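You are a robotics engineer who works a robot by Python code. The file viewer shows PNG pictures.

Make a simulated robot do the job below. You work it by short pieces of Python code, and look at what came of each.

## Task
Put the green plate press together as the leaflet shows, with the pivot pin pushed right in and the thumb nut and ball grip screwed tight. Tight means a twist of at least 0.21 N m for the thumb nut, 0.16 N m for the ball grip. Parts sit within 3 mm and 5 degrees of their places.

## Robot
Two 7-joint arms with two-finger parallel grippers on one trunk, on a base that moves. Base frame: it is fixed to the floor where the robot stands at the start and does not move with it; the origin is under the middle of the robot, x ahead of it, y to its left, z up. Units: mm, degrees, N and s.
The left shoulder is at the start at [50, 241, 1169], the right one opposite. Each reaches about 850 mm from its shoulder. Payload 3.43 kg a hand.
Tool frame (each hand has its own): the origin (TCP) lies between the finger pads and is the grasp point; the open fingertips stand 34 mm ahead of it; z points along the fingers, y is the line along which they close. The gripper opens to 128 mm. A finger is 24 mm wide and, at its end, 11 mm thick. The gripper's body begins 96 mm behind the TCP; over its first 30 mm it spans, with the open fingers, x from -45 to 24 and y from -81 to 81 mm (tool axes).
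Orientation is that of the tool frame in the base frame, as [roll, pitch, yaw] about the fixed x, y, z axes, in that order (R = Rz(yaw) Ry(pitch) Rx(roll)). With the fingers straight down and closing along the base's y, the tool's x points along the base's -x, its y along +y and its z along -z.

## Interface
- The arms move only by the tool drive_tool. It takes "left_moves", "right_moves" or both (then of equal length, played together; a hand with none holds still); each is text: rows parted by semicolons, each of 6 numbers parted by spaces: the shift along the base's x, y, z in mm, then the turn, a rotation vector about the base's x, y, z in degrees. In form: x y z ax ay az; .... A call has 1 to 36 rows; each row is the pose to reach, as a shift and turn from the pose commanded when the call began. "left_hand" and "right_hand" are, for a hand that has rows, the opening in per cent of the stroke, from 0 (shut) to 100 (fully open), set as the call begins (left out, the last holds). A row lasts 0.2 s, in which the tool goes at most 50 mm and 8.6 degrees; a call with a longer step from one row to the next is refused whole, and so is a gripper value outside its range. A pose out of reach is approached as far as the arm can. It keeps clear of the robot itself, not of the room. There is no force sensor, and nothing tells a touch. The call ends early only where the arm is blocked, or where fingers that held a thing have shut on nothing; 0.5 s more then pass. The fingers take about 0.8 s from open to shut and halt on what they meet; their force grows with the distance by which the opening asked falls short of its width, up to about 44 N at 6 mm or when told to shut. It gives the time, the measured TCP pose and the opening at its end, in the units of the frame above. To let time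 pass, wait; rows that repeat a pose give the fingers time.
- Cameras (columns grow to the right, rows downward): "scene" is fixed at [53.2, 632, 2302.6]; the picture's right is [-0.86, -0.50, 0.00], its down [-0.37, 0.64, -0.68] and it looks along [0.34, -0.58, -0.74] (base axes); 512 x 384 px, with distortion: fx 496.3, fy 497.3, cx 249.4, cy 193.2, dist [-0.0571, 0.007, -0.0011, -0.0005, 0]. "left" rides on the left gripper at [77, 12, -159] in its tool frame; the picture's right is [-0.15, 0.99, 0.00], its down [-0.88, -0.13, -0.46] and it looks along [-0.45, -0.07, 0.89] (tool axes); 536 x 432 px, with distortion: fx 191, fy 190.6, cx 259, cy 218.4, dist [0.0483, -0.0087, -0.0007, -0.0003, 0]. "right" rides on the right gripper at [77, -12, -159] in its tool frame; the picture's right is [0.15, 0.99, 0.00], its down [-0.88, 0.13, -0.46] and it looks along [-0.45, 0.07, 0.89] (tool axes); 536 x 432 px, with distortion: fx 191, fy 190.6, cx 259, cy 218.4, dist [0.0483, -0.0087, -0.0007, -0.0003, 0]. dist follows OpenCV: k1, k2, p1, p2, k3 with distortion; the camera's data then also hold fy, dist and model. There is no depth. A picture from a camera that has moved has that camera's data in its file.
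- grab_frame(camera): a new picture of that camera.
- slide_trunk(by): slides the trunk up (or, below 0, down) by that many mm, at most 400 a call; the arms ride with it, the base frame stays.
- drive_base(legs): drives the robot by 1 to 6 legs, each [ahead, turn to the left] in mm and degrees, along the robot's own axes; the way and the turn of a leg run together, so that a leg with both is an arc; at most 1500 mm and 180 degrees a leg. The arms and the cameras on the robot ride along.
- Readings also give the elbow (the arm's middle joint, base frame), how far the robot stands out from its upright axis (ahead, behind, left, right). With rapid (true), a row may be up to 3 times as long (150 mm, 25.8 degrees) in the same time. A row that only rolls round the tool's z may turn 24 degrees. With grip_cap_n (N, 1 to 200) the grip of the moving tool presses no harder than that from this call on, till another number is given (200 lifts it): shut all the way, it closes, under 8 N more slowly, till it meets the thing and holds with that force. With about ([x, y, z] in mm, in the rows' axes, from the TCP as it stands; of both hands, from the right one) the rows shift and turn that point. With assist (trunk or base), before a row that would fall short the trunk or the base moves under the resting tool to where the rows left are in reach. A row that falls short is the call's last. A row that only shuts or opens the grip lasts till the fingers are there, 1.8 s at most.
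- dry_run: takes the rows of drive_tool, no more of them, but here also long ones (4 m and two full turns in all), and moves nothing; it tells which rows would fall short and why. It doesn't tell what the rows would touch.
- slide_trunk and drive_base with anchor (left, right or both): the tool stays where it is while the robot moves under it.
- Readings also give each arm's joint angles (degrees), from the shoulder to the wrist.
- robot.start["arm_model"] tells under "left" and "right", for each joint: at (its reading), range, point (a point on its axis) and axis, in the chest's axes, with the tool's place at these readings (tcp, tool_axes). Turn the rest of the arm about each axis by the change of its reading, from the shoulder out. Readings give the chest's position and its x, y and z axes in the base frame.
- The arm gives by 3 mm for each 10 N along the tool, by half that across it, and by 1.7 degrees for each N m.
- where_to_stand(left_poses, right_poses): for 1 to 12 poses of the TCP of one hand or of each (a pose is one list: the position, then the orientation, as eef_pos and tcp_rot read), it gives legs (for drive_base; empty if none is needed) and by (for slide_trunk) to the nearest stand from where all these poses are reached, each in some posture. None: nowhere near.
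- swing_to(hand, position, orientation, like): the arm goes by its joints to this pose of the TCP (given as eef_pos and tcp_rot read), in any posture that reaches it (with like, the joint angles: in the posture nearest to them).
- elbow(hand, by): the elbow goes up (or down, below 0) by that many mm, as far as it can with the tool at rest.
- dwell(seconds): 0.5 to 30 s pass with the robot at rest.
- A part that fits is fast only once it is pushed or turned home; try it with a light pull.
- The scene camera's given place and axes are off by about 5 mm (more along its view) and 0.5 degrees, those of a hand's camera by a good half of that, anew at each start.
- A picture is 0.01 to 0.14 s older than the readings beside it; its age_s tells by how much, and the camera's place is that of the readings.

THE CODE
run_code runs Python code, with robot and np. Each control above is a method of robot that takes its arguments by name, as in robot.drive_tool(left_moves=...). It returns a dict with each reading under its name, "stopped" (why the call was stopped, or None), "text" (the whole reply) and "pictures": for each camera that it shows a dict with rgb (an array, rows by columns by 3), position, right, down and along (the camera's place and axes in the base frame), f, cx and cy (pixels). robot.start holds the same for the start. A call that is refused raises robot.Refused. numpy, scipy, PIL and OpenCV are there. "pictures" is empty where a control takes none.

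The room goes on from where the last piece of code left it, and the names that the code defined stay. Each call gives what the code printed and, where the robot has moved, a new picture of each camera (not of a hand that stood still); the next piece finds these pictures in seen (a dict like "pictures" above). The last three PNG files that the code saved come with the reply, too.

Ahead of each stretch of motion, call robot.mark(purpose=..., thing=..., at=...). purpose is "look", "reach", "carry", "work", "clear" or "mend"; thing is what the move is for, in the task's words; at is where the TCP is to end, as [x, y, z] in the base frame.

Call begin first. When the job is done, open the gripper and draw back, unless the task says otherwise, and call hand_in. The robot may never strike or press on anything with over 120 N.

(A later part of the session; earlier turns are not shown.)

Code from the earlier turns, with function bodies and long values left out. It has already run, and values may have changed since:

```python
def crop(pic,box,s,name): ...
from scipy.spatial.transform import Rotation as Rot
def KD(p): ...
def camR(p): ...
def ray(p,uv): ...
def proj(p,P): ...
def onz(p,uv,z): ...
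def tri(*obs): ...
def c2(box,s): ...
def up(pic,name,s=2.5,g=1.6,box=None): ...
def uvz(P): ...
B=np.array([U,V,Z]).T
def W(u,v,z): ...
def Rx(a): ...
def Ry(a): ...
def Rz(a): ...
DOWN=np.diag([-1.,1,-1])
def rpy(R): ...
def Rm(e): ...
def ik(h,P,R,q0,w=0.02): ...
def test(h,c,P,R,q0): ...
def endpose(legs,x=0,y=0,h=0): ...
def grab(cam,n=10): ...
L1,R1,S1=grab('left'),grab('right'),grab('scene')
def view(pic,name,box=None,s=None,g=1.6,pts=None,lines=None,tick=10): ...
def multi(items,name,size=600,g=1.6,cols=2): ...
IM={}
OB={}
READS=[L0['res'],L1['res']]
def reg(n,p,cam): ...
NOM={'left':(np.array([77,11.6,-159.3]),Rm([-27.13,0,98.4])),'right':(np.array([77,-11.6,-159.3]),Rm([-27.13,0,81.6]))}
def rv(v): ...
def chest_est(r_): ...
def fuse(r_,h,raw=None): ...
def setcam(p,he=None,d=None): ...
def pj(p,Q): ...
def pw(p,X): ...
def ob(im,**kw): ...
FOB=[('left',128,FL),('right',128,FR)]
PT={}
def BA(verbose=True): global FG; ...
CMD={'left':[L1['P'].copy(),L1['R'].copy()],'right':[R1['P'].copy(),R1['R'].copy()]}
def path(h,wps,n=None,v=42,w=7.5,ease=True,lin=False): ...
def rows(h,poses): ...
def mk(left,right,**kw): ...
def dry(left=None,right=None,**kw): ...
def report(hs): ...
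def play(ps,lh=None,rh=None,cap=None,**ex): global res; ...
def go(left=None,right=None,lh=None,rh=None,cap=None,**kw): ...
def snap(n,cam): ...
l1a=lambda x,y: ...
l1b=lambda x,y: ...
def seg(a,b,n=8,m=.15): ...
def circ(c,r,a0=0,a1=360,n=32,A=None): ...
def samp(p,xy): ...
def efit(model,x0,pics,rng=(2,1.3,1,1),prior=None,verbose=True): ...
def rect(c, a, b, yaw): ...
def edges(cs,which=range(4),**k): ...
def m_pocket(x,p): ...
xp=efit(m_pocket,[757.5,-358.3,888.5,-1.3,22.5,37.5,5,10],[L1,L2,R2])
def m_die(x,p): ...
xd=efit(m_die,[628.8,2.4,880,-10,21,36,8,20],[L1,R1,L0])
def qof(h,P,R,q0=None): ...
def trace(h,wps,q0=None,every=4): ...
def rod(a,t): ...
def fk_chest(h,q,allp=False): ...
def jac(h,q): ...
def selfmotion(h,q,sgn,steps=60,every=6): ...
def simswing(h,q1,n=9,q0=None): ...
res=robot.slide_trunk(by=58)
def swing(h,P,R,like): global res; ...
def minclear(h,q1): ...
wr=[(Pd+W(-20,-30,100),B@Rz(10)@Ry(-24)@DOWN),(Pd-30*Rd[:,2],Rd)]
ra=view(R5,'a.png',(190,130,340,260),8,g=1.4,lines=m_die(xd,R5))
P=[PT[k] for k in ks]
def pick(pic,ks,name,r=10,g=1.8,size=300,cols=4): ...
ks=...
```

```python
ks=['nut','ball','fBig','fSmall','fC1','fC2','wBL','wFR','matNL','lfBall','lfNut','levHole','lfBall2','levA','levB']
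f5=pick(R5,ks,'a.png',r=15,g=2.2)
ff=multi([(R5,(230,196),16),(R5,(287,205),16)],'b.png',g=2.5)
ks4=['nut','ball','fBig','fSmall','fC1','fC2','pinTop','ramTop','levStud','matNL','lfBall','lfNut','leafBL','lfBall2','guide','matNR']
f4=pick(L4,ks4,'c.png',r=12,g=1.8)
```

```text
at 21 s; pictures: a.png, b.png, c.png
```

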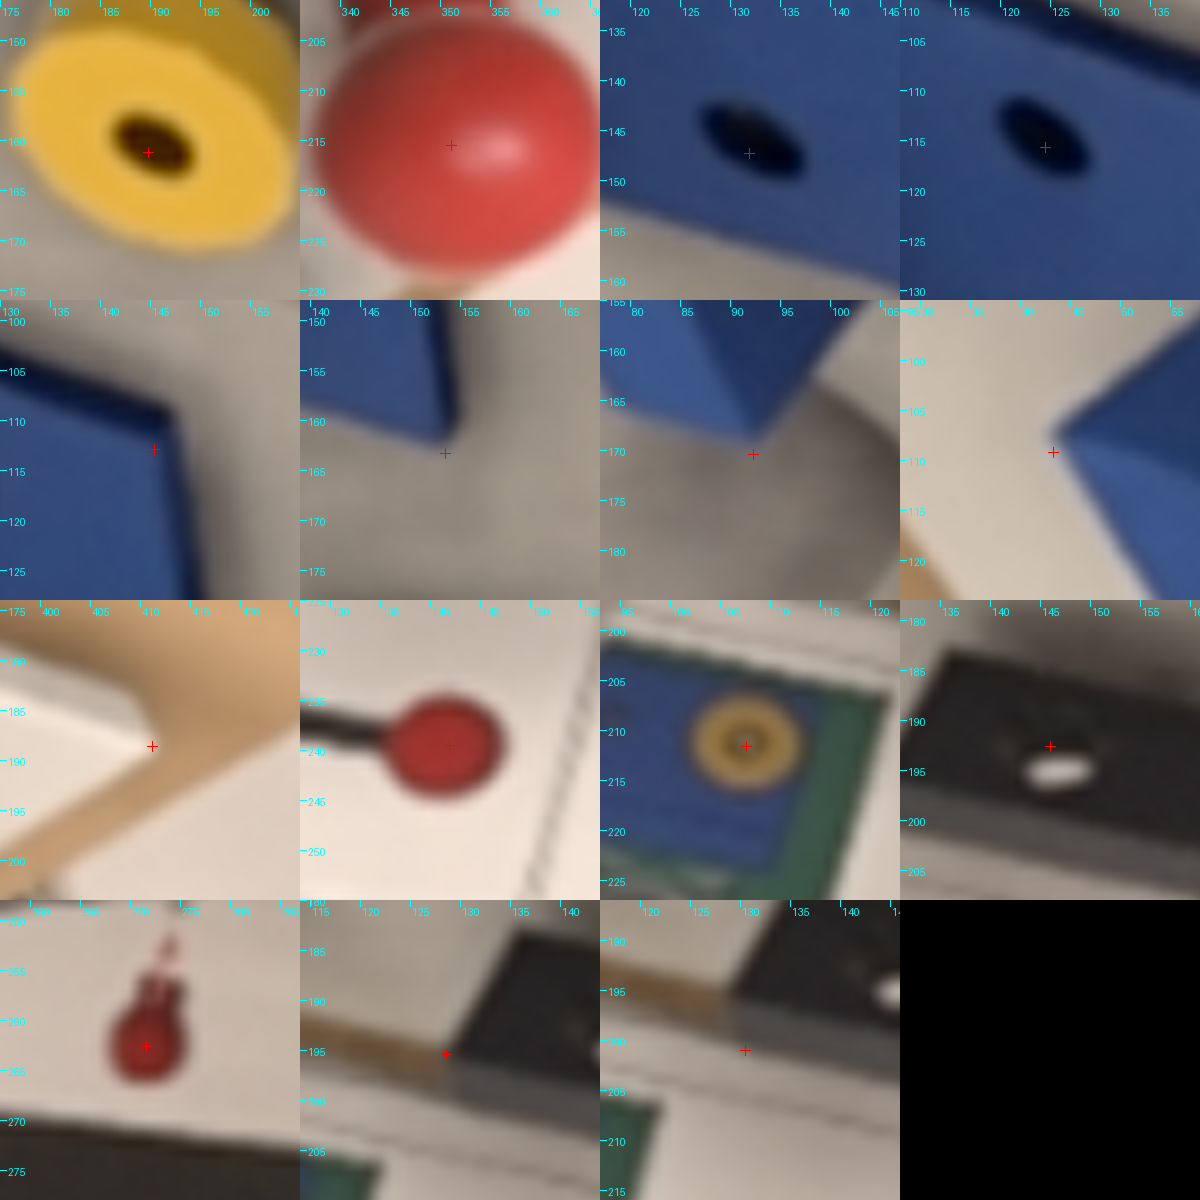

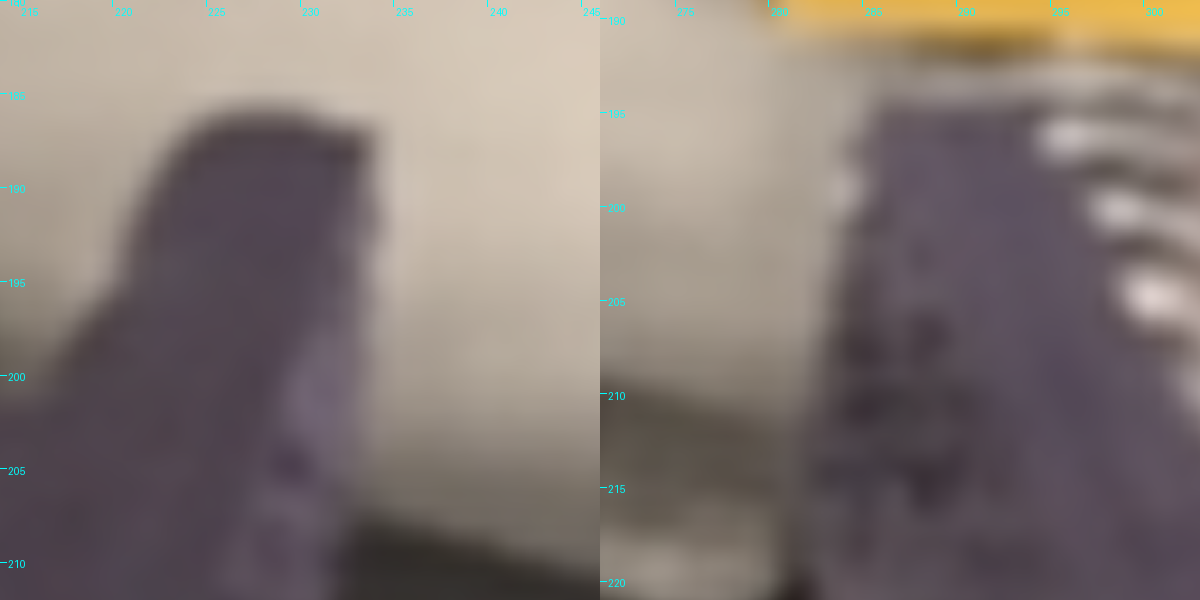

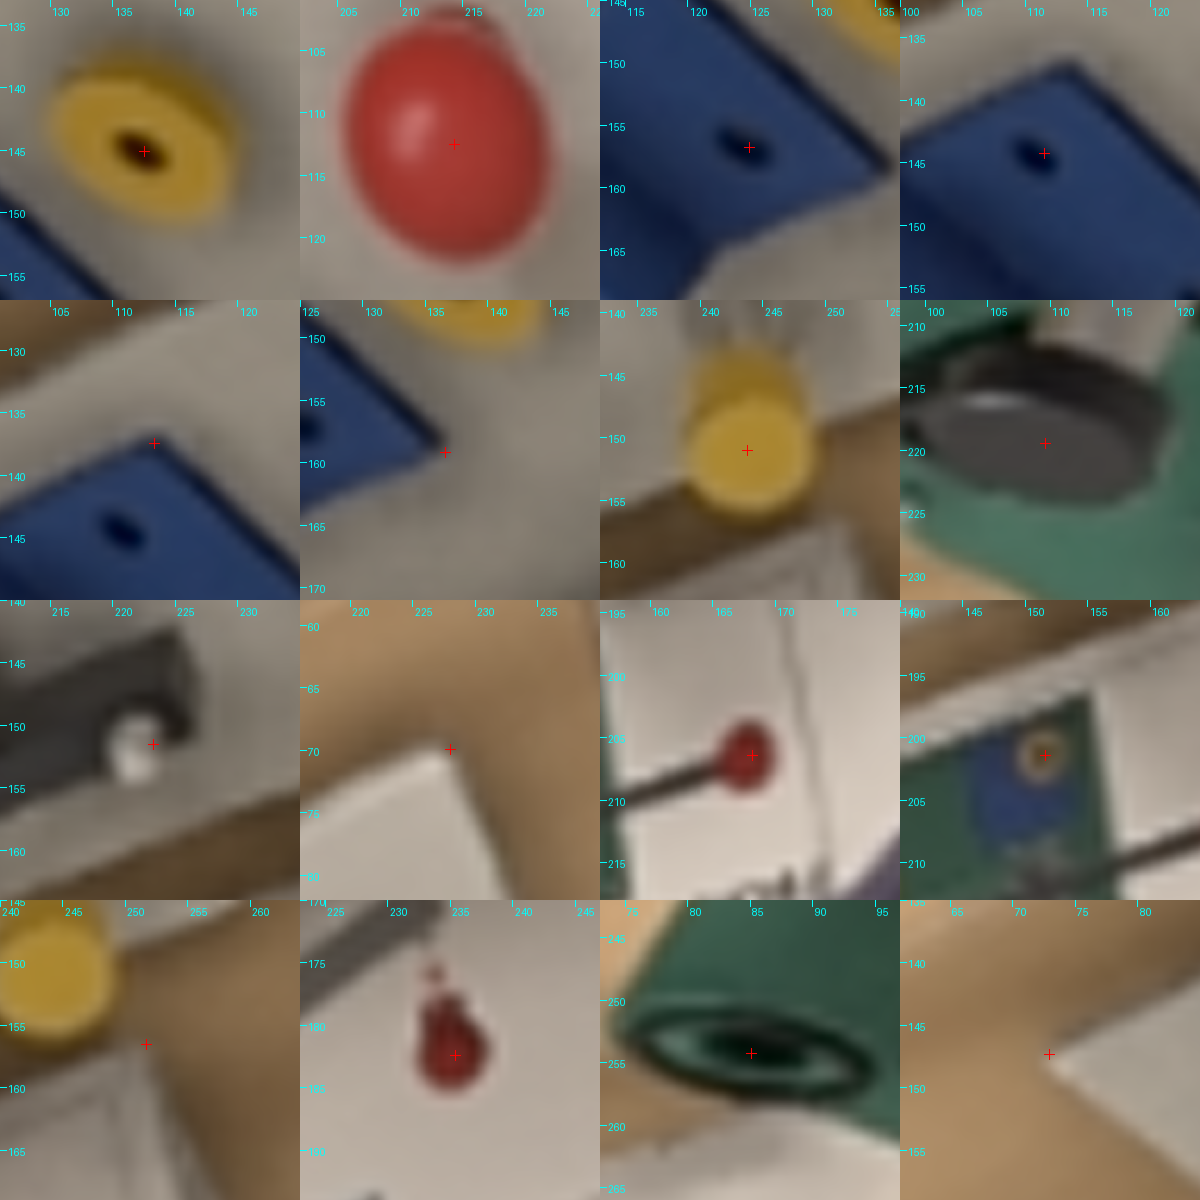

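```python
def obf(im,fs,**kw): ob(im,**{k:fs[k](*v) for k,v in kw.items()})
obf('R5',f5,nut=(152,145),ball=(458,147),fBig=(751,141),fSmall=(1044,137),fC1=(163,442),fC2=(440,449),wBL=(757,447),wFR=(1050,435),matNL=(161,748),lfBall=(444,746),lfNut=(745,742),levA=(450,1058),levB=(737,1049),lfBall2=(148,1043))
obf('L4',f4,nut=(141,152),ball=(448,141),fBig=(742,148),fSmall=(1036,157),fC1=(151,445),fC2=(440,455),pinTop=(751,452),ramTop=(1037,452),matNL=(445,743),lfBall=(748,756),lfNut=(1041,756),lfBall2=(452,1053),guide=(756,1054),matNR=(1042,1062),levStud=(134,757))
FOB.append(('right',52.4,[ff[0](380,128),(np.nan,np.nan),ff[1](868,103),(np.nan,np.nan)]))
for k in('pFL','pBL','pFR','pBR'): OB.pop(k)
BA(['nut','fBig','fSmall','guide','studTop','dowel','matNL','matNR','levStud','ramTop'])
def m_die2(x,p):
    u,v,z,yaw,a,b,sa,sb,hh=x
    t=rect((u,v,z),a,b,yaw); bt=rect((u,v,z-hh),a,b,yaw)
    return edges(t,[0,1,2,3] if p['cam']=='right' else [0,1])+edges(rect((u,v,z),sa,sb,yaw))+edges(bt,[0])+[seg(t[0],bt[0]),seg(t[1],bt[1])]
xd=efit(m_die2,[602,37.2,882,18,22,36,6,19.5,23],[R5,L5],rng=(2,2,1.3,1,1))
multi([(p,pw(p,W(*xd[:3])),25,dict(lines=m_die2(xd,p))) for p in(R5,L5)],'a.png')
```

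```text
left [ 1.02 -0.47 -3.11  0.05  0.02  0.01] +- [0.45 0.32 0.82 0.07 0.1  0.05]
right [-2.14  0.35  3.83 -0.13  0.01 -0.06] +- [0.39 0.29 0.85 0.07 0.1  0.05]
scene [ 2.68  0.72 -5.91  0.15 -0.28 -0.42] +- [4.45 3.78 5.08 0.15 0.17 0.11]
FG [11.5   0.73 33.43]
guide [ 757.  -358.1 1011.1] [0.7 0.5 0.8] {'S0': 0.1, 'L0': 0.3, 'L1': 0.5, 'R1': 0.4, 'L2': 0.5, 'R2': 0.4, 'L4': 0.5}
matNL [581.4 176.4 858.7] [0.8 0.5 0.9] {'S0': 0.3, 'L0': 0.2, 'L1': 0.1, 'R1': 0.6, 'R5': 0.1, 'L4': 0.3}
ramTop [ 691.2 -191.7  996.9] [0.6 0.4 0.7] {'S0': 1.0, 'R0': 0.5, 'L1': 0.2, 'R1': 0.6, 'L2': 0.2, 'R2': 0.3, 'L4': 0.4}
matNR [ 571.8 -223.3  857.7] [0.7 0.5 0.9] {'L0': 0.4, 'R0': 0.5, 'L1': 0.2, 'R1': 0.6, 'R2': 0.2, 'L4': 0.3}
nut [617.8 -75.9 875.6] [0.7 0.4 0.8] {'R0': 0.0, 'L1': 0.1, 'R1': 0.2, 'R2': 0.1, 'R5': 0.1, 'L4': 0.1}
fBig [ 631.3 -135.   865.6] [0.7 0.5 0.9] {'R0': 0.7, 'L1': 0.2, 'R1': 0.5, 'L2': 0.3, 'R5': 0.2, 'L4': 0.3}
fSmall [ 597.4 -134.   864.9] [0.7 0.5 0.9] {'L1': 0.0, 'R1': 0.1, 'R5': 0.1, 'L4': 0.2}
studTop [ 744.5 -422.9  887.5] [0.9 0.7 1.3] {'L1': 0.3, 'R1': 0.2, 'R2': 0.1}
dowel [ 777.7 -424.3  877.2] [1.  0.9 1.4] {'L2': 0.1, 'R2': 0.1}
levStud [698.9  93.7 897.4] [0.9 0.5 1.4] {'L2': 0.1, 'S0': 1.4, 'L4': 0.2}
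['R5', 'L5'] [602.67  36.89 881.64  18.75  20.69  35.25   6.62  19.44  21.97] +- [0.11 0.07 0.15 0.33 0.27 0.15 0.18 0.17 0.27] rms 0.26
at 21 s; pictures: a.png
```

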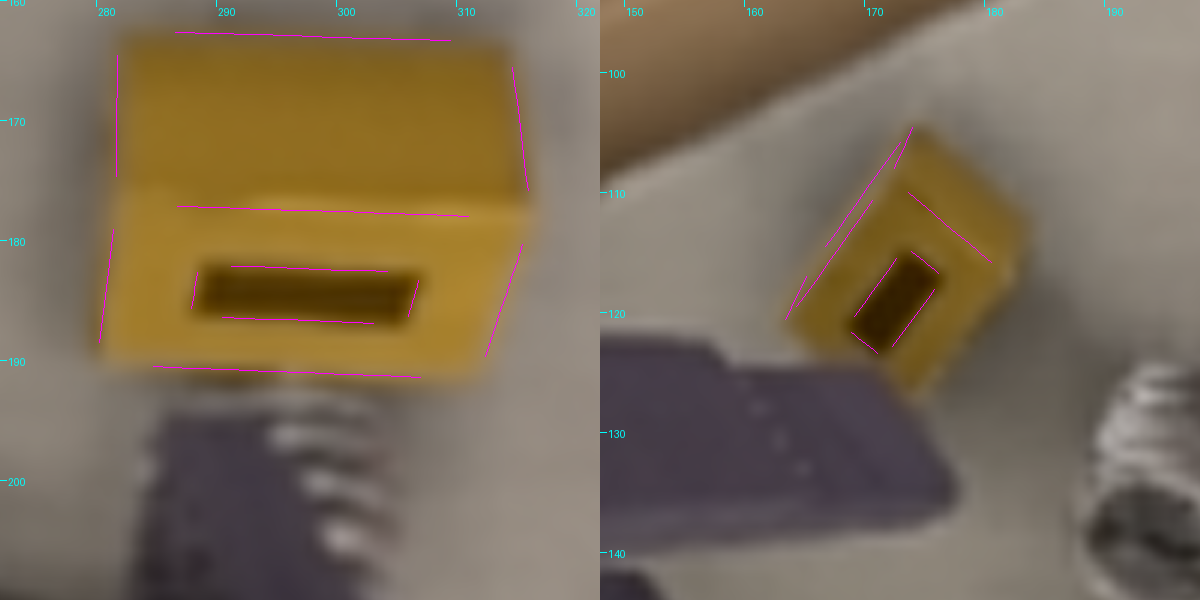

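```python
for n,p in IM.items():
    if p['cam']!='scene':
        P,R,Ps=fuse(p['res'],p['cam'],p['raw']); print(n,'fk-tcp',(Ps[1]-Ps[0])@B,'cam-tcp',(Ps[2]-Ps[0])@B,'d',p.get('d',np.zeros(6))[:3]@B)
Rd=B@Rz(18.7)@Ry(-30)@DOWN
Pd=W(602.4,36.9,905.5)+B@Rz(18.7)@np.array([-10.5,-.4,0])
wr=[(Pd-28*Rd[:,2],Rd),(Pd,Rd)]
dry(None,wr,v=20,w=4); trace('right',wr)
```

```text
L0 fk-tcp [-0.42  0.85 -0.33] cam-tcp [ 1.19 -0.08  0.86] d [0.14 0.02 0.05]
L1 fk-tcp [ 3.13 -1.08 -0.09] cam-tcp [ 1.13 -0.9   0.19] d [ 0.28 -0.52  0.27]
R0 fk-tcp [-1.   -0.07 -0.41] cam-tcp [-0.84  0.52 -1.04] d [ 0.15 -0.02  0.36]
R1 fk-tcp [1.94 1.39 0.19] cam-tcp [-1.05  1.33  1.25] d [-0.06  0.58 -0.03]
L2 fk-tcp [ 0.43 -1.08 -0.61] cam-tcp [ 0.35 -1.5  -0.05] d [-0.95  0.35  0.02]
R2 fk-tcp [ 1.48 -0.88  0.67] cam-tcp [-0.06  0.27  0.72] d [-0.05 -0.57 -0.49]
L3 fk-tcp [ 1.5  -0.01 -1.05] cam-tcp [1.47 0.71 1.71] d [0. 0. 0.]
R3 fk-tcp [ 1.33 -1.26 -0.46] cam-tcp [-0.7   0.85  0.85] d [0. 0. 0.]
L4 fk-tcp [ 1.69 -1.17 -0.49] cam-tcp [ 1.06 -1.05  1.62] d [ 0.06  0.15 -0.3 ]
R4 fk-tcp [ 2.8   0.08 -0.91] cam-tcp [ 1.06  1.12 -0.32] d [0. 0. 0.]
R5 fk-tcp [ 0.84 -0.92 -2.28] cam-tcp [-0.49 -0.86  0.43] d [ 0.19 -0.04  0.12]
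L5 fk-tcp [ 2.02 -1.26 -1.17] cam-tcp [ 0.38 -1.25  0.86] d [0. 0. 0.]
every row is in reach
0 [587.7  14.7 931.1] [  97.  -16. -111.  105. -117.   80.  -58.] 0.0 [ 624.3 -243.6 1256.3]
2 [592.6  33.2 905.5] [  95.  -17. -114.  101. -120.   76.  -63.] 0.0 [ 621.4 -235.8 1241. ]
at 21 s; pictures: scene
```

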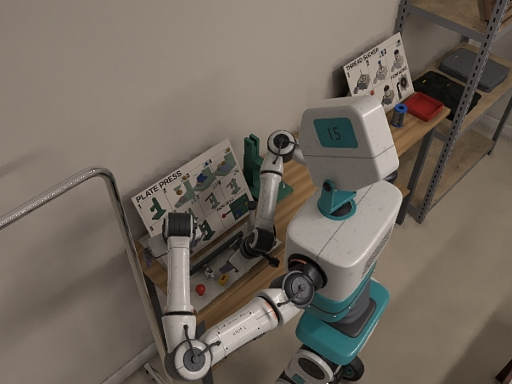

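```python
def chest_est(r_):
    xy=np.array(r_['robot x, y, heading'])
    same=[q for q in READS if np.abs(np.array(q['robot x, y, heading'])-xy)[:2].max()<1 and abs(q['robot x, y, heading'][2]-xy[2])<.25] or [r_]
    c=np.mean([q['chest position'] for q in same],0)
    c[2]=np.mean([q['chest position'][2] for q in READS if q['trunk travel left (down, up)']==r_['trunk travel left (down, up)']] or [r_['chest position'][2]])
    return c,Rz(np.mean([np.degrees(np.arctan2(q['chest axes'][0][1],q['chest axes'][0][0])) for q in same]))
FKB={'left':np.zeros(3),'right':np.zeros(3)}
def fuse(r_,h,raw=None):
    Ps=[np.array(r_[h+'_eef_pos'])];Rs=[Rm(r_[h+'_tcp_rot'])]
    c,A=chest_est(r_); Pc,Rc=fk_chest(h,r_[h+'_joint angles']); Ps.append(A@Pc+c-FKB[h]); Rs.append(A@Rc)
    if raw is not None: Rs.append(camR(raw)@NOM[h][1].T)
    R=Rot.from_matrix(Rs).mean().as_matrix()
    if raw is not None: Ps.append(raw['position']-R@NOM[h][0])
    return np.average(Ps,0,[1,2,1][:len(Ps)]),R,np.array(Ps)
def updbias():
    for h in FKB:
        d=[]
        for r_ in READS:
            Ps=fuse(r_,h)[2]; d.append(Ps[1]-Ps[0])
        for p in IM.values():
            if p['cam']==h: Ps=fuse(p['res'],h,p['raw'])[2]; d.append(Ps[1]-Ps[2])
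        FKB[h]=FKB[h]+np.mean(d,0); print(h,FKB[h],np.std(d,0))
updbias()
robot.mark(purpose='reach',thing='die',at=Pd.round().tolist())
go(None,wr,v=20,w=4)
snap('R6','right')
view(R6,'a.png',(200,150,320,250),8,g=1.6,lines=m_die2(xd,R6))
```

```text
left [ 0.08  0.04 -1.02] [0.95 0.88 0.79]
right [ 0.14 -0.11 -0.82] [0.85 0.8  1.06]
right at [592.9  33.4 905.3] err [ 0.33  0.23 -0.17] rot [ 0.15 -0.07  0.01] w 52.4 q [92.6, -16.3, -113.1, 101.0, -121.7, 77.3, -63.9]
stopped None trunk [-398.0, 3.0] base [220.2, -216.7, -6.3]
a.png origin 200 150 scale 8
at 22 s; pictures: scene, right, a.png
```

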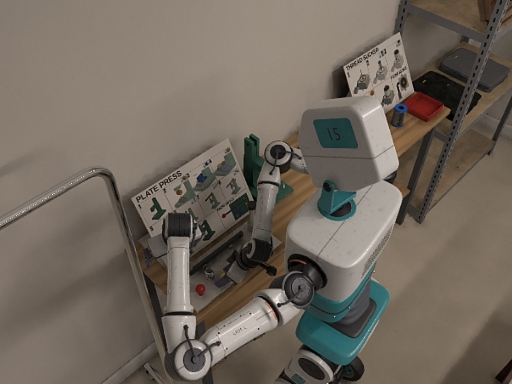

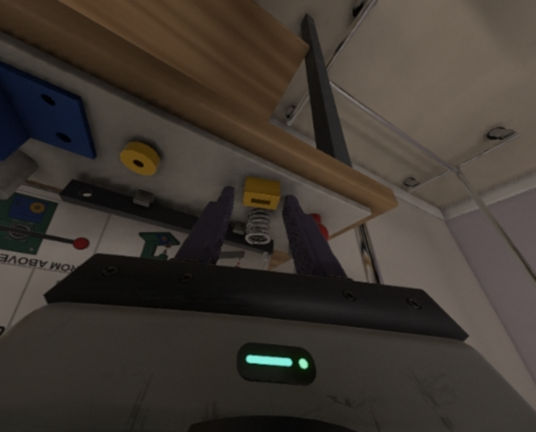

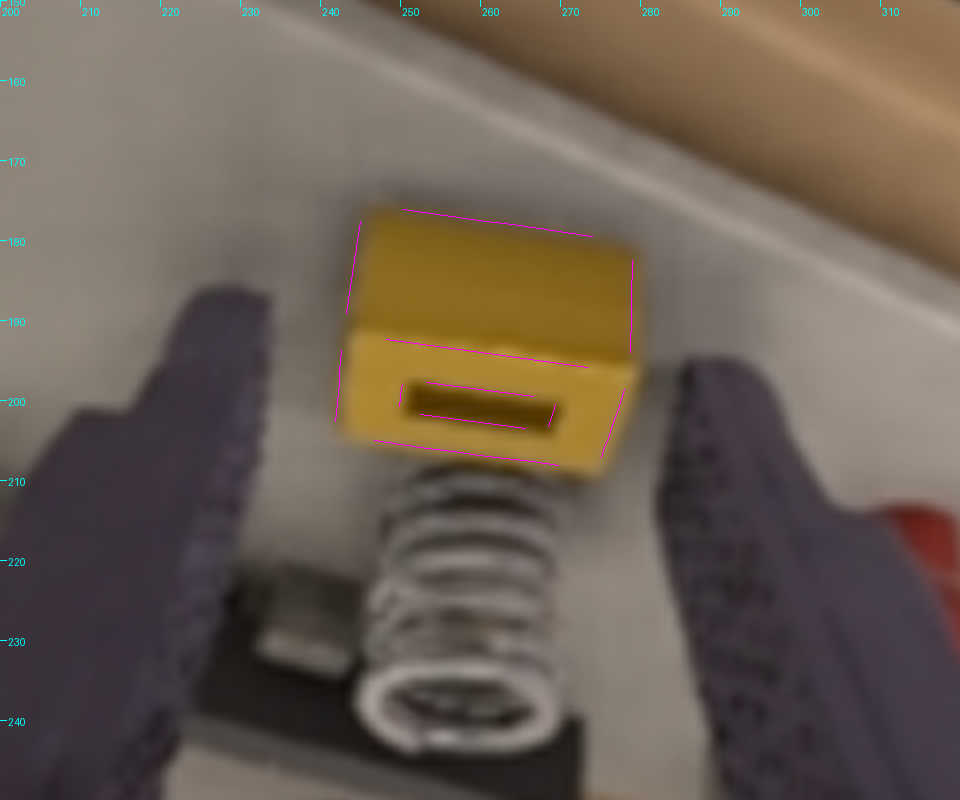

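```python
def grip(h,w_,cap=None):
    return play({h:[tuple(CMD[h])]},lh=w_ if h=='left' else None,rh=w_ if h=='right' else None,cap=cap)
xd=efit(m_die2,xd,[R5,L5,R6])
grip('right',0,25)
snap('R7','right')
xd7=efit(m_die2,xd,[R7],prior=[2,2,.05,2,.1,.1,.1,.1,.1])
view(R7,'a.png',(200,150,320,250),8,g=1.6,lines=m_die2(xd7,R7))
YAW=-1.3
Rp=B@Rz(YAW)@Ry(-30)@DOWN
wr=[(CMD['right'][0]+W(-4,-8,35),None),(W(610,-120,965),B@Rz(9)@Ry(-23)@DOWN),(W(622,-270,965),B@Rz(2)@Ry(-20)@DOWN),(W(700,-357,945),Rp)]
dry(None,wr);trace('right',wr,every=2)
```

```text
['R5', 'L5', 'R6'] [602.78  37.33 881.52  18.95  21.68  35.36   6.67  19.56  21.34] +- [0.12 0.07 0.14 0.32 0.27 0.14 0.18 0.16 0.21] rms 0.37
right at [593.1  33.3 905.4] err [ 0.5   0.18 -0.13] rot [ 0.25 -0.01 -0.08] w 35.5 q [92.6, -16.2, -113.1, 101.0, -121.7, 77.2, -63.8]
stopped None trunk [-398.0, 3.0] base [220.2, -216.7, -6.3]
['R7'] [603.43  36.7  881.53  19.38  21.9   35.58   6.67  19.52  21.32] +- [0.12 0.07 0.05 0.48 0.23 0.13 0.1  0.09 0.1 ] rms 0.29
a.png origin 200 150 scale 8
right hand would fall short: row 9, 10 (row 9: joint 4 at its end (1 is at the shoulder); short by 11.0 mm and 1.0 degrees; another posture of the arm reaches the last pose; with assist the robot looks for a place from which the rows are in reach)
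0 [589.9  29.5 929.3] [  95.  -15. -110.  104. -119.   79.  -64.] 0.0 [ 624.9 -245.6 1245.7]
2 [594.5 -26.4 957.6] [  99.   -5. -106.  114. -114.   82.  -62.] 0.0 [ 642.4 -294.2 1266. ]
4 [ 610.1 -120.8  965. ] [ 101.   12. -108.  127. -112.   81.  -62.] 0.0 [ 653.9 -385.7 1279.4]
6 [ 614.2 -205.   965. ] [ 103.   28. -111.  139. -114.   80.  -63.] 0.0 [ 640.  -474.6 1282. ]
8 [ 626.7 -283.4  964.5] [ 105.   47. -116.  144. -117.   79.  -72.] 4.0 [ 596.1 -564.9 1275.5]
10 [ 681.6 -344.   950. ] [ 103.   62. -122.  142. -132.   74.  -83.] 0.0 [ 541.3 -626.6 1251.8]
11 [ 700. -357.  945.] [ 103.   65. -123.  140. -135.   72.  -85.] 0.0 [ 532.  -634.2 1247.2]
at 24 s; pictures: scene, right, a.png
```

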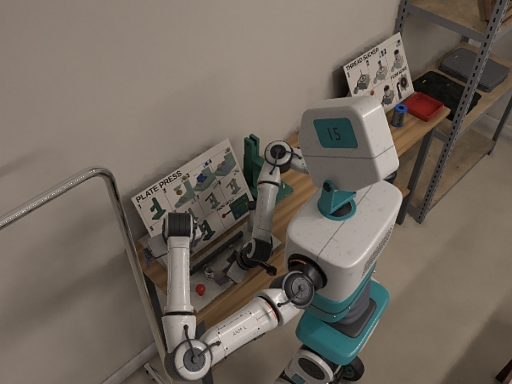

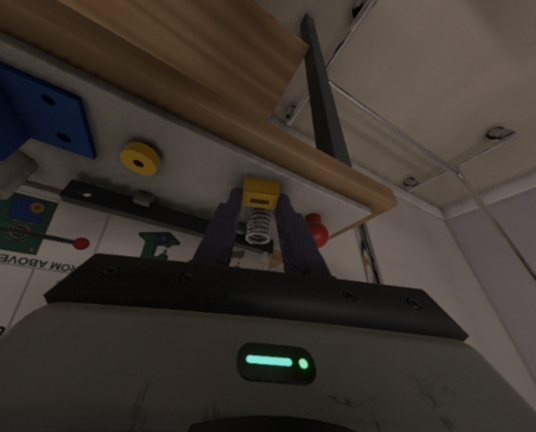

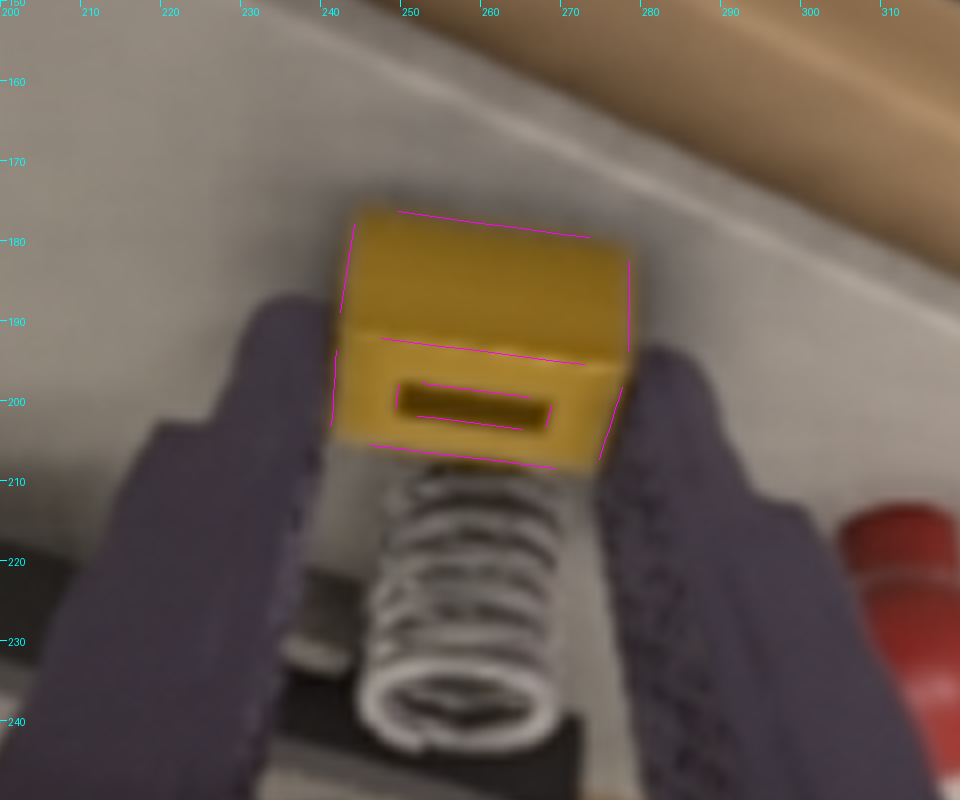

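```python
def azi(p,c):
    d=B.T@(p['position']-c); return np.degrees(np.arctan2(d[1],d[0])),np.hypot(d[0],d[1])
def cylsides(p,u,v,r,z0,z1,n=8,m=.1):
    a,D=azi(p,W(u,v,0)); b=np.degrees(np.arccos(r/D))
    return [seg(W(u+r*np.cos(np.radians(t)),v+r*np.sin(np.radians(t)),z0),W(u+r*np.cos(np.radians(t)),v+r*np.sin(np.radians(t)),z1),n,m) for t in(a-b,a+b)]
def m_guide(x,p):
    u,v,z,r1,r2,r3,R_,zb=x; c=W(u,v,z); a,_=azi(p,c)
    ls=[circ(c,r1),circ(c,r2),circ(c,r3)] if p['name']!='R2' else []
    ls+=cylsides(p,u,v,R_,zb,z)
    if p['name'] in('L1','L2','L3','R1','L0'): ls.append(circ(W(u,v,zb),R_,a-70,a+70,14))
    return ls
xg=efit(m_guide,[757,-358.2,1011,10,15,19.5,23,960],[L1,L2,L3,R1,R2,R3],rng=(3,2,1.3,1,1))
multi([(p,pw(p,W(757,-358,985)),32,dict(lines=m_guide(xg,p),g=2.5)) for p in(L1,L2,R1,R3)],'a.png')
```

```text
['L1', 'L2', 'L3', 'R1', 'R2', 'R3'] [ 757.85 -357.61 1011.41    9.79   15.64   21.55   24.82  966.13] +- [0.07 0.06 0.09 0.07 0.08 0.08 0.07 0.22] rms 0.36
at 24 s; pictures: a.png
```

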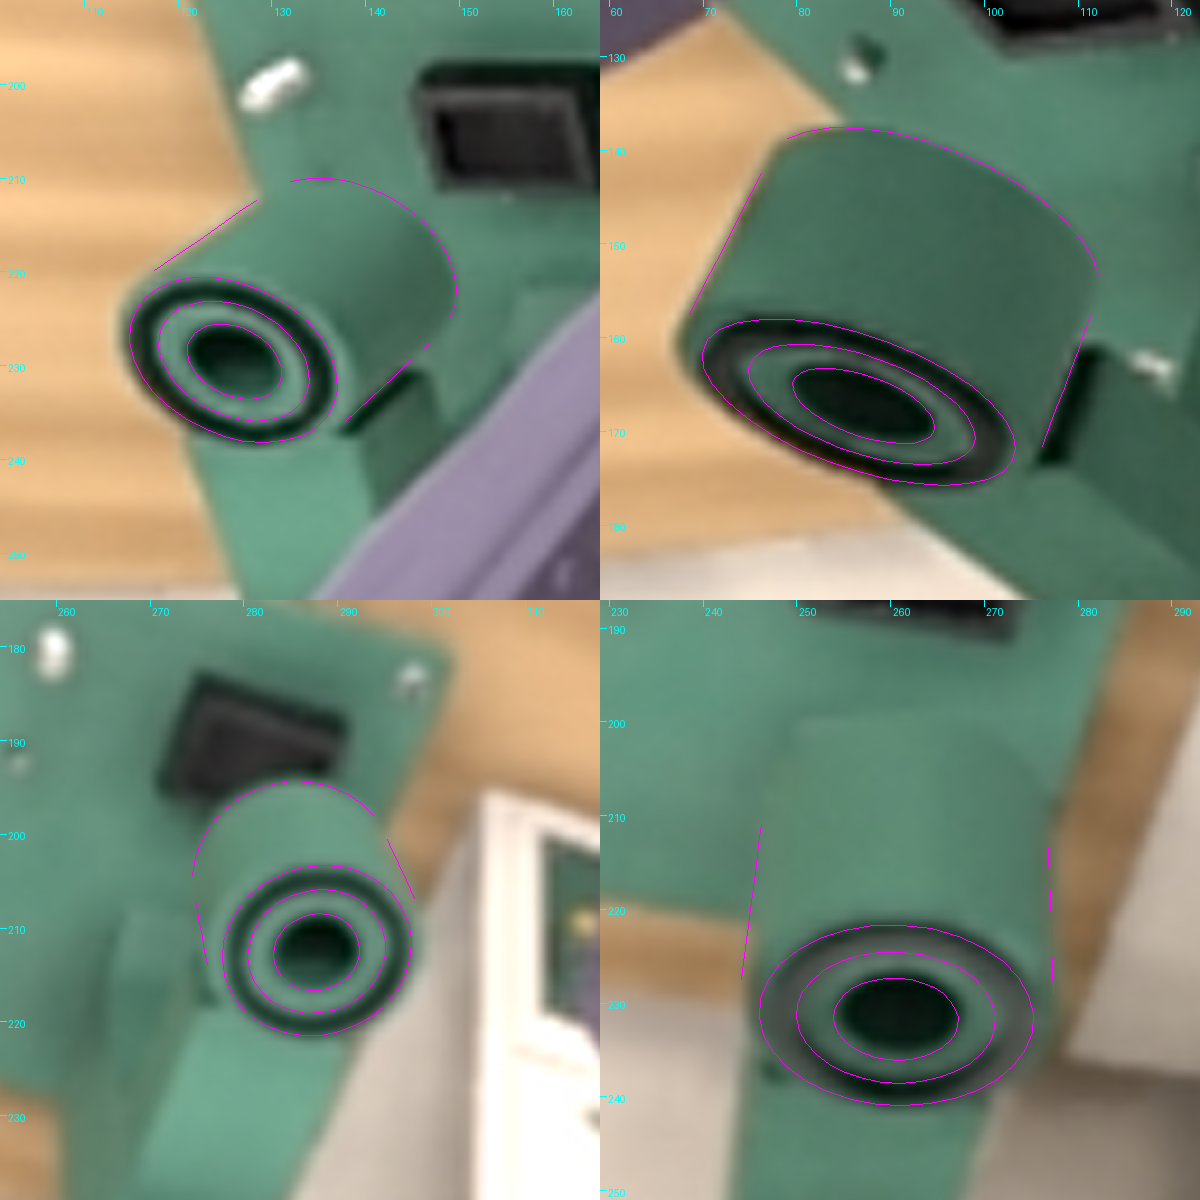

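```python
def fingerlines(P,R,w_,hw=12):
    ls=[]
    for sg in(-1,1):
        for y in(w_/2,w_/2+11):
            ls.append(np.array([P+R@np.array(t) for t in[(hw,sg*y,-96),(hw,sg*y,34),(-hw,sg*y,34),(-hw,sg*y,-96)]]))
    return ls
multi([(L5,(140,135),50,dict(lines=fingerlines(R5['P'],R5['R'],52.4))),(L2,(45,125),50,dict(lines=fingerlines(R2['P'],R2['R'],128)))],'a.png',g=2.2)
Rd2=B@Rz(18.9)@Ry(-42)@DOWN
Pd2=W(603.2,36.7,870.3+33.3)+B@Rz(18.9)@np.array([-16.5,0,0])
dry(None,[(Pd2,Rd2)],w=5);trace('right',[(Pd2,Rd2)])
```

```text
every row is in reach
0 [591.3  32.7 905. ] [  93.  -17. -114.  102. -124.   79.  -61.] 0.0 [ 620.  -235.  1231.6]
2 [587.6  31.4 903.6] [  92.  -21. -119.  105. -133.   84.  -52.] 0.0 [ 609.3 -216.9 1228.2]
at 24 s; pictures: scene, a.png
```

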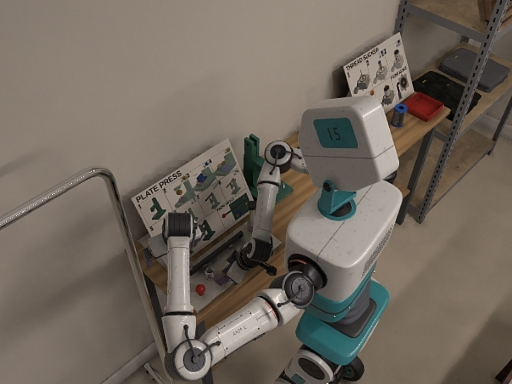

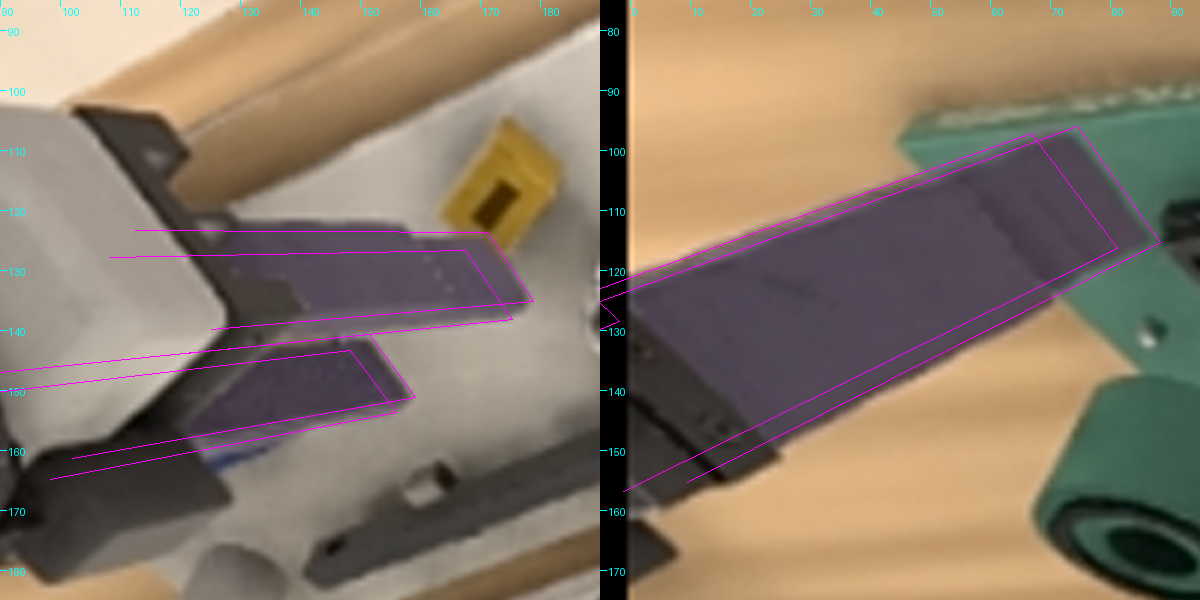

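```python
Rd2=B@Rz(18.9)@Ry(-40)@DOWN
Pd2=W(603.0,36.6,870.3+33.7)+B@Rz(18.9)@np.array([-16,0,0])
robot.mark(purpose='mend',thing='die',at=Pd2.round().tolist())
grip('right',45)
go(None,[(Pd2,Rd2)],w=6,ease=False)
grip('right',0,25)
snap('R8','right')
xd8=efit(m_die2,xd7,[R8],prior=[2,2,.05,2,.1,.1,.1,.1,.1])
xd78=efit(m_die2,xd7,[R7,R8])
view(R8,'a.png',(200,150,320,250),8,g=1.6,lines=m_die2(xd8,R8))
Rp=B@Rz(YAW)@Ry(-40)@DOWN
wr=[(CMD['right'][0]+W(-2,-10,32),None),(W(608,-120,958),B@Rz(9)@Ry(-24)@DOWN),(W(632,-255,958),B@Rz(2)@Ry(-16)@DOWN),(W(695,-345,950),B@Rz(0)@Ry(-30)@DOWN),(W(741,-358,940),Rp)]
dry(None,wr);trace('right',wr,every=2)
```

```text
right at [593.1  33.3 905.4] err [ 0.47  0.14 -0.12] rot [ 0.25 -0.01 -0.08] w 45.3 q [92.6, -16.2, -113.1, 101.0, -121.7, 77.2, -63.8]
stopped None trunk [-398.0, 3.0] base [220.2, -216.7, -6.3]
right at [589.1  31.5 904.4] err [1.2  0.12 0.37] rot [0.04 0.12 0.19] w 45.3 q [87.6, -17.9, -115.2, 104.5, -135.0, 86.5, -57.6]
stopped None trunk [-398.0, 3.0] base [220.2, -216.7, -6.3]
right at [588.6  31.8 904.4] err [0.7  0.36 0.38] rot [ 0.05 -0.04  0.14] w 35.5 q [87.6, -18.0, -115.2, 104.5, -135.0, 86.5, -57.5]
stopped None trunk [-398.0, 3.0] base [220.2, -216.7, -6.3]
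['R8'] [603.95  37.37 881.55  19.83  22.07  35.63   6.67  19.57  21.37] +- [0.17 0.09 0.05 0.56 0.23 0.09 0.1  0.1  0.1 ] rms 0.32
['R7', 'R8'] [602.23  36.39 882.57  19.61  23.42  35.3    6.59  19.34  20.49] +- [0.43 0.19 0.32 0.38 0.33 0.14 0.26 0.16 0.17] rms 0.29
a.png origin 200 150 scale 8
every row is in reach
0 [586.3  26.3 926.7] [  90.  -17. -112.  108. -133.   89.  -58.] 0.0 [ 621.5 -238.  1217.8]
2 [592.6 -32.6 951.7] [  93.   -5. -106.  118. -124.   90.  -59.] 0.0 [ 645.  -294.8 1234. ]
4 [ 608.4 -122.4  958. ] [  95.   13. -105.  128. -117.   87.  -62.] 0.0 [ 657.8 -391.4 1244.9]
6 [ 621.  -202.4  958. ] [  97.   30. -106.  136. -114.   83.  -68.] 0.0 [ 640.8 -485.1 1251.5]
8 [ 641.6 -279.8  957.4] [  99.   49. -111.  141. -117.   80.  -78.] 0.0 [ 594.4 -572.  1252.3]
10 [ 692.6 -343.3  950.4] [  98.   63. -117.  141. -134.   75.  -86.] 0.0 [ 538.3 -629.9 1238.6]
12 [ 741. -358.  940.] [  93.   64. -119.  136. -151.   72.  -82.] 0.0 [ 536.5 -631.7 1224.6]
at 27 s; pictures: scene, right, a.png
```

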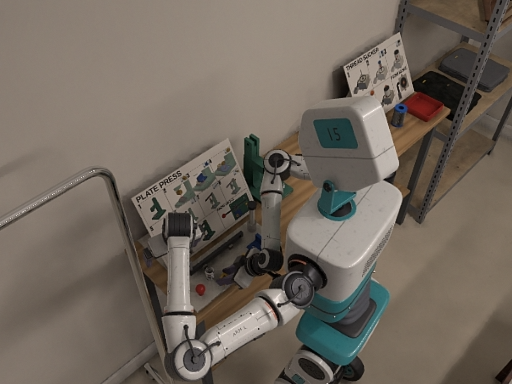

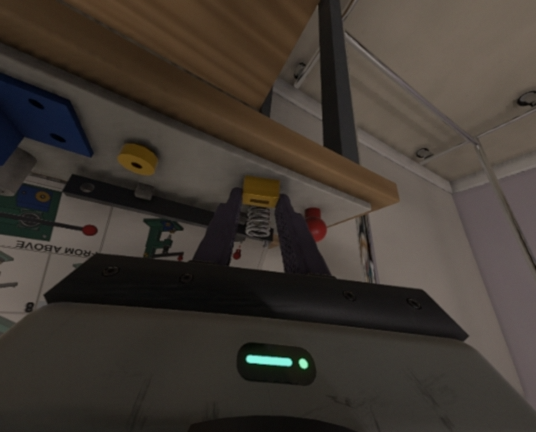

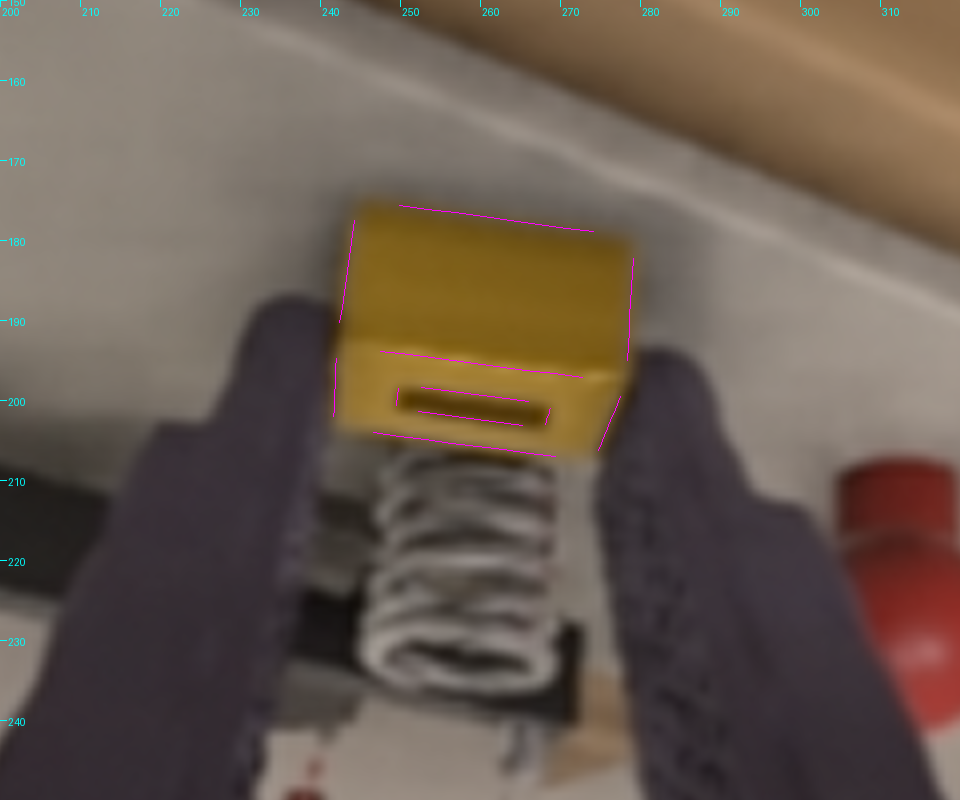

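```python
dieT=R8['R'].T@(W(*xd8[:3])-R8['P']); print(dieT)
robot.mark(purpose='carry',thing='die',at=W(742,-358,926).round().tolist())
go(None,wr,v=36)
snap('R9','right')
xp=efit(m_pocket,xp,[L1,L2,R2,L3,R3])
ra=view(R9,'a.png',(170,135,330,250),8,g=2.2,lines=m_pocket(xp,R9),pts=[PT[k] for k in('screwA','studTop','dowel','baseA','baseB','screwB')])
```

```text
[ 2.1   0.11 27.94]
right at [ 741.5 -358.1  939.2] err [ 0.51 -0.09 -0.78] rot [-0.16  0.16  0.2 ] w 35.3 q [91.5, 64.2, -117.5, 135.9, -151.0, 72.2, -82.7]
stopped None trunk [-398.0, 3.0] base [220.2, -216.7, -6.3]
['L1', 'L2', 'R2', 'L3', 'R3'] [ 757.76 -357.89  887.88   -1.65   22.64   36.45    5.2    -0.11] +- [0.13 0.09 0.16 0.35 0.19 0.16 0.1  0.23] rms 0.31
a.png origin 170 135 scale 8
at 30 s; pictures: scene, right, a.png
```

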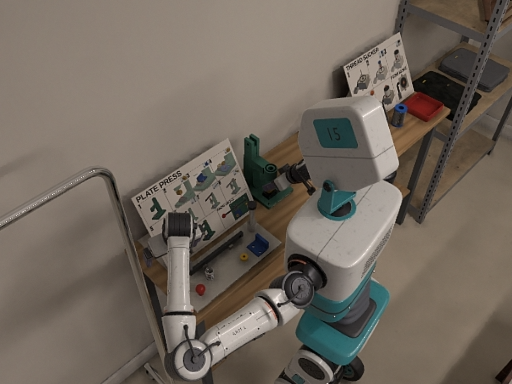

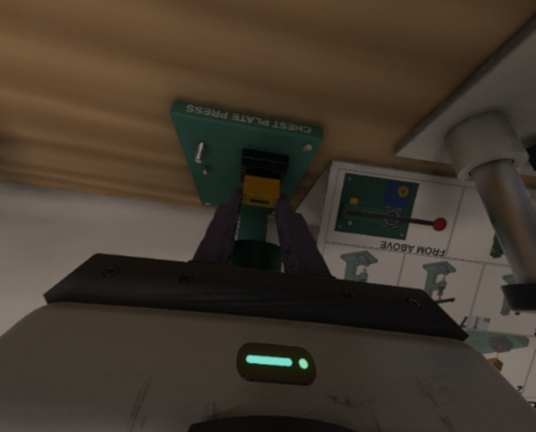

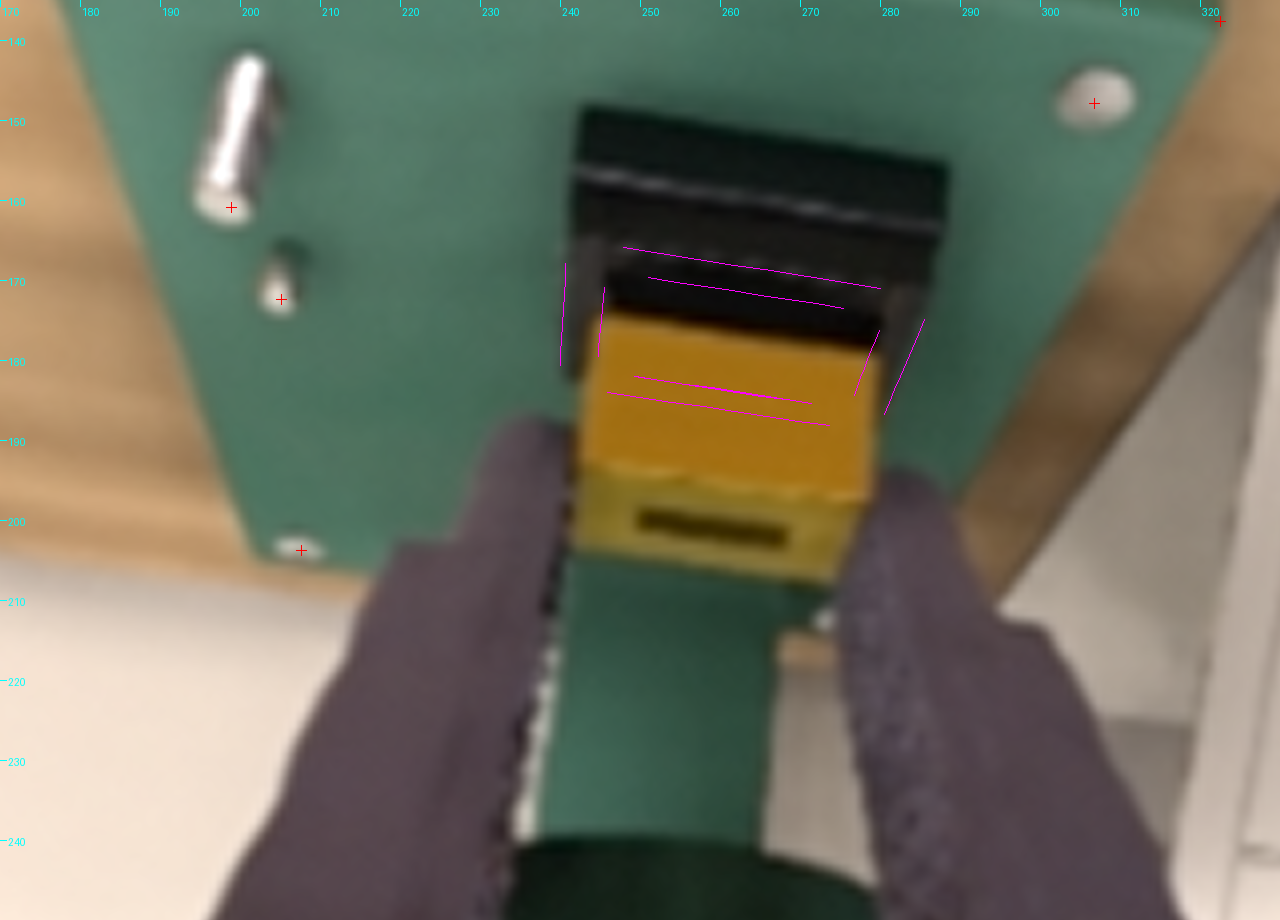

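```python
ob('R9',screwA=ra(1095,99),studTop=ra(223,205),dowel=ra(279,299),screwB=ra(298,548))
f9=pick(R9,['baseA','baseB','lfBall','lfNut'],'b.png',r=12,g=2.2)
def m_base(x,p):
    u,v,z,yaw,a,b,hh=x; t=rect((u,v,z),a,b,yaw); bt=rect((u,v,z-hh),a,b,yaw)
    ls=edges(t,[0],n=25,m=.05)+edges(bt,[0],n=25,m=.05)+[seg(t[1],t[1]+(t[2]-t[1])*.45,12,.05),seg(t[0],t[0]+(t[3]-t[0])*(.95 if p['cam']=='right' else .3),20,.05)]
    if p['cam']=='right': ls.append(seg(t[3],t[3]+(t[2]-t[3])*.18,5,.1))
    return ls
xb=efit(m_base,[803,-379,867,-1.2,178,140,12],[L1,R1,R2,R3,R9],rng=(3,2,1.3,1))
def m_die3(x,p):
    u,v,z,yaw,a,b,sa,sb,hh=x
    t=rect((u,v,z),a,b,yaw); bt=rect((u,v,z-hh),a,b,yaw)
    return edges(t,[0,2])+edges(rect((u,v,z),sa,sb,yaw))+edges(bt,[0])+[seg(t[0],bt[0]),seg(t[1],bt[1])]
d0=B.T@(R9['P']+R9['R']@dieT); print(d0)
xd9=efit(m_die3,np.r_[d0,-1,22,35.6,6.6,19.5,22],[R9],prior=[1,2,1,2,.5,.5,.5,.5,1])
view(R9,'a.png',(230,140,300,215),14,g=3.5,lines=m_die3(xd9,R9))
```

```text
['L1', 'R1', 'R2', 'R3', 'R9'] [ 802.2  -379.2   866.09   -1.46  180.63  139.43    3.8 ] +- [0.24 0.08 0.18 0.07 0.38 0.19 0.25] rms 0.4
[ 757.74 -358.17  916.23]
['R9'] [ 757.64 -358.25  916.54   -0.93   21.44   36.35    6.61   19.6    22.38] +- [0.86 0.08 0.47 0.55 0.37 0.25 0.29 0.17 0.23] rms 0.16
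a.png origin 230 140 scale 14
at 30 s; pictures: b.png, a.png
```

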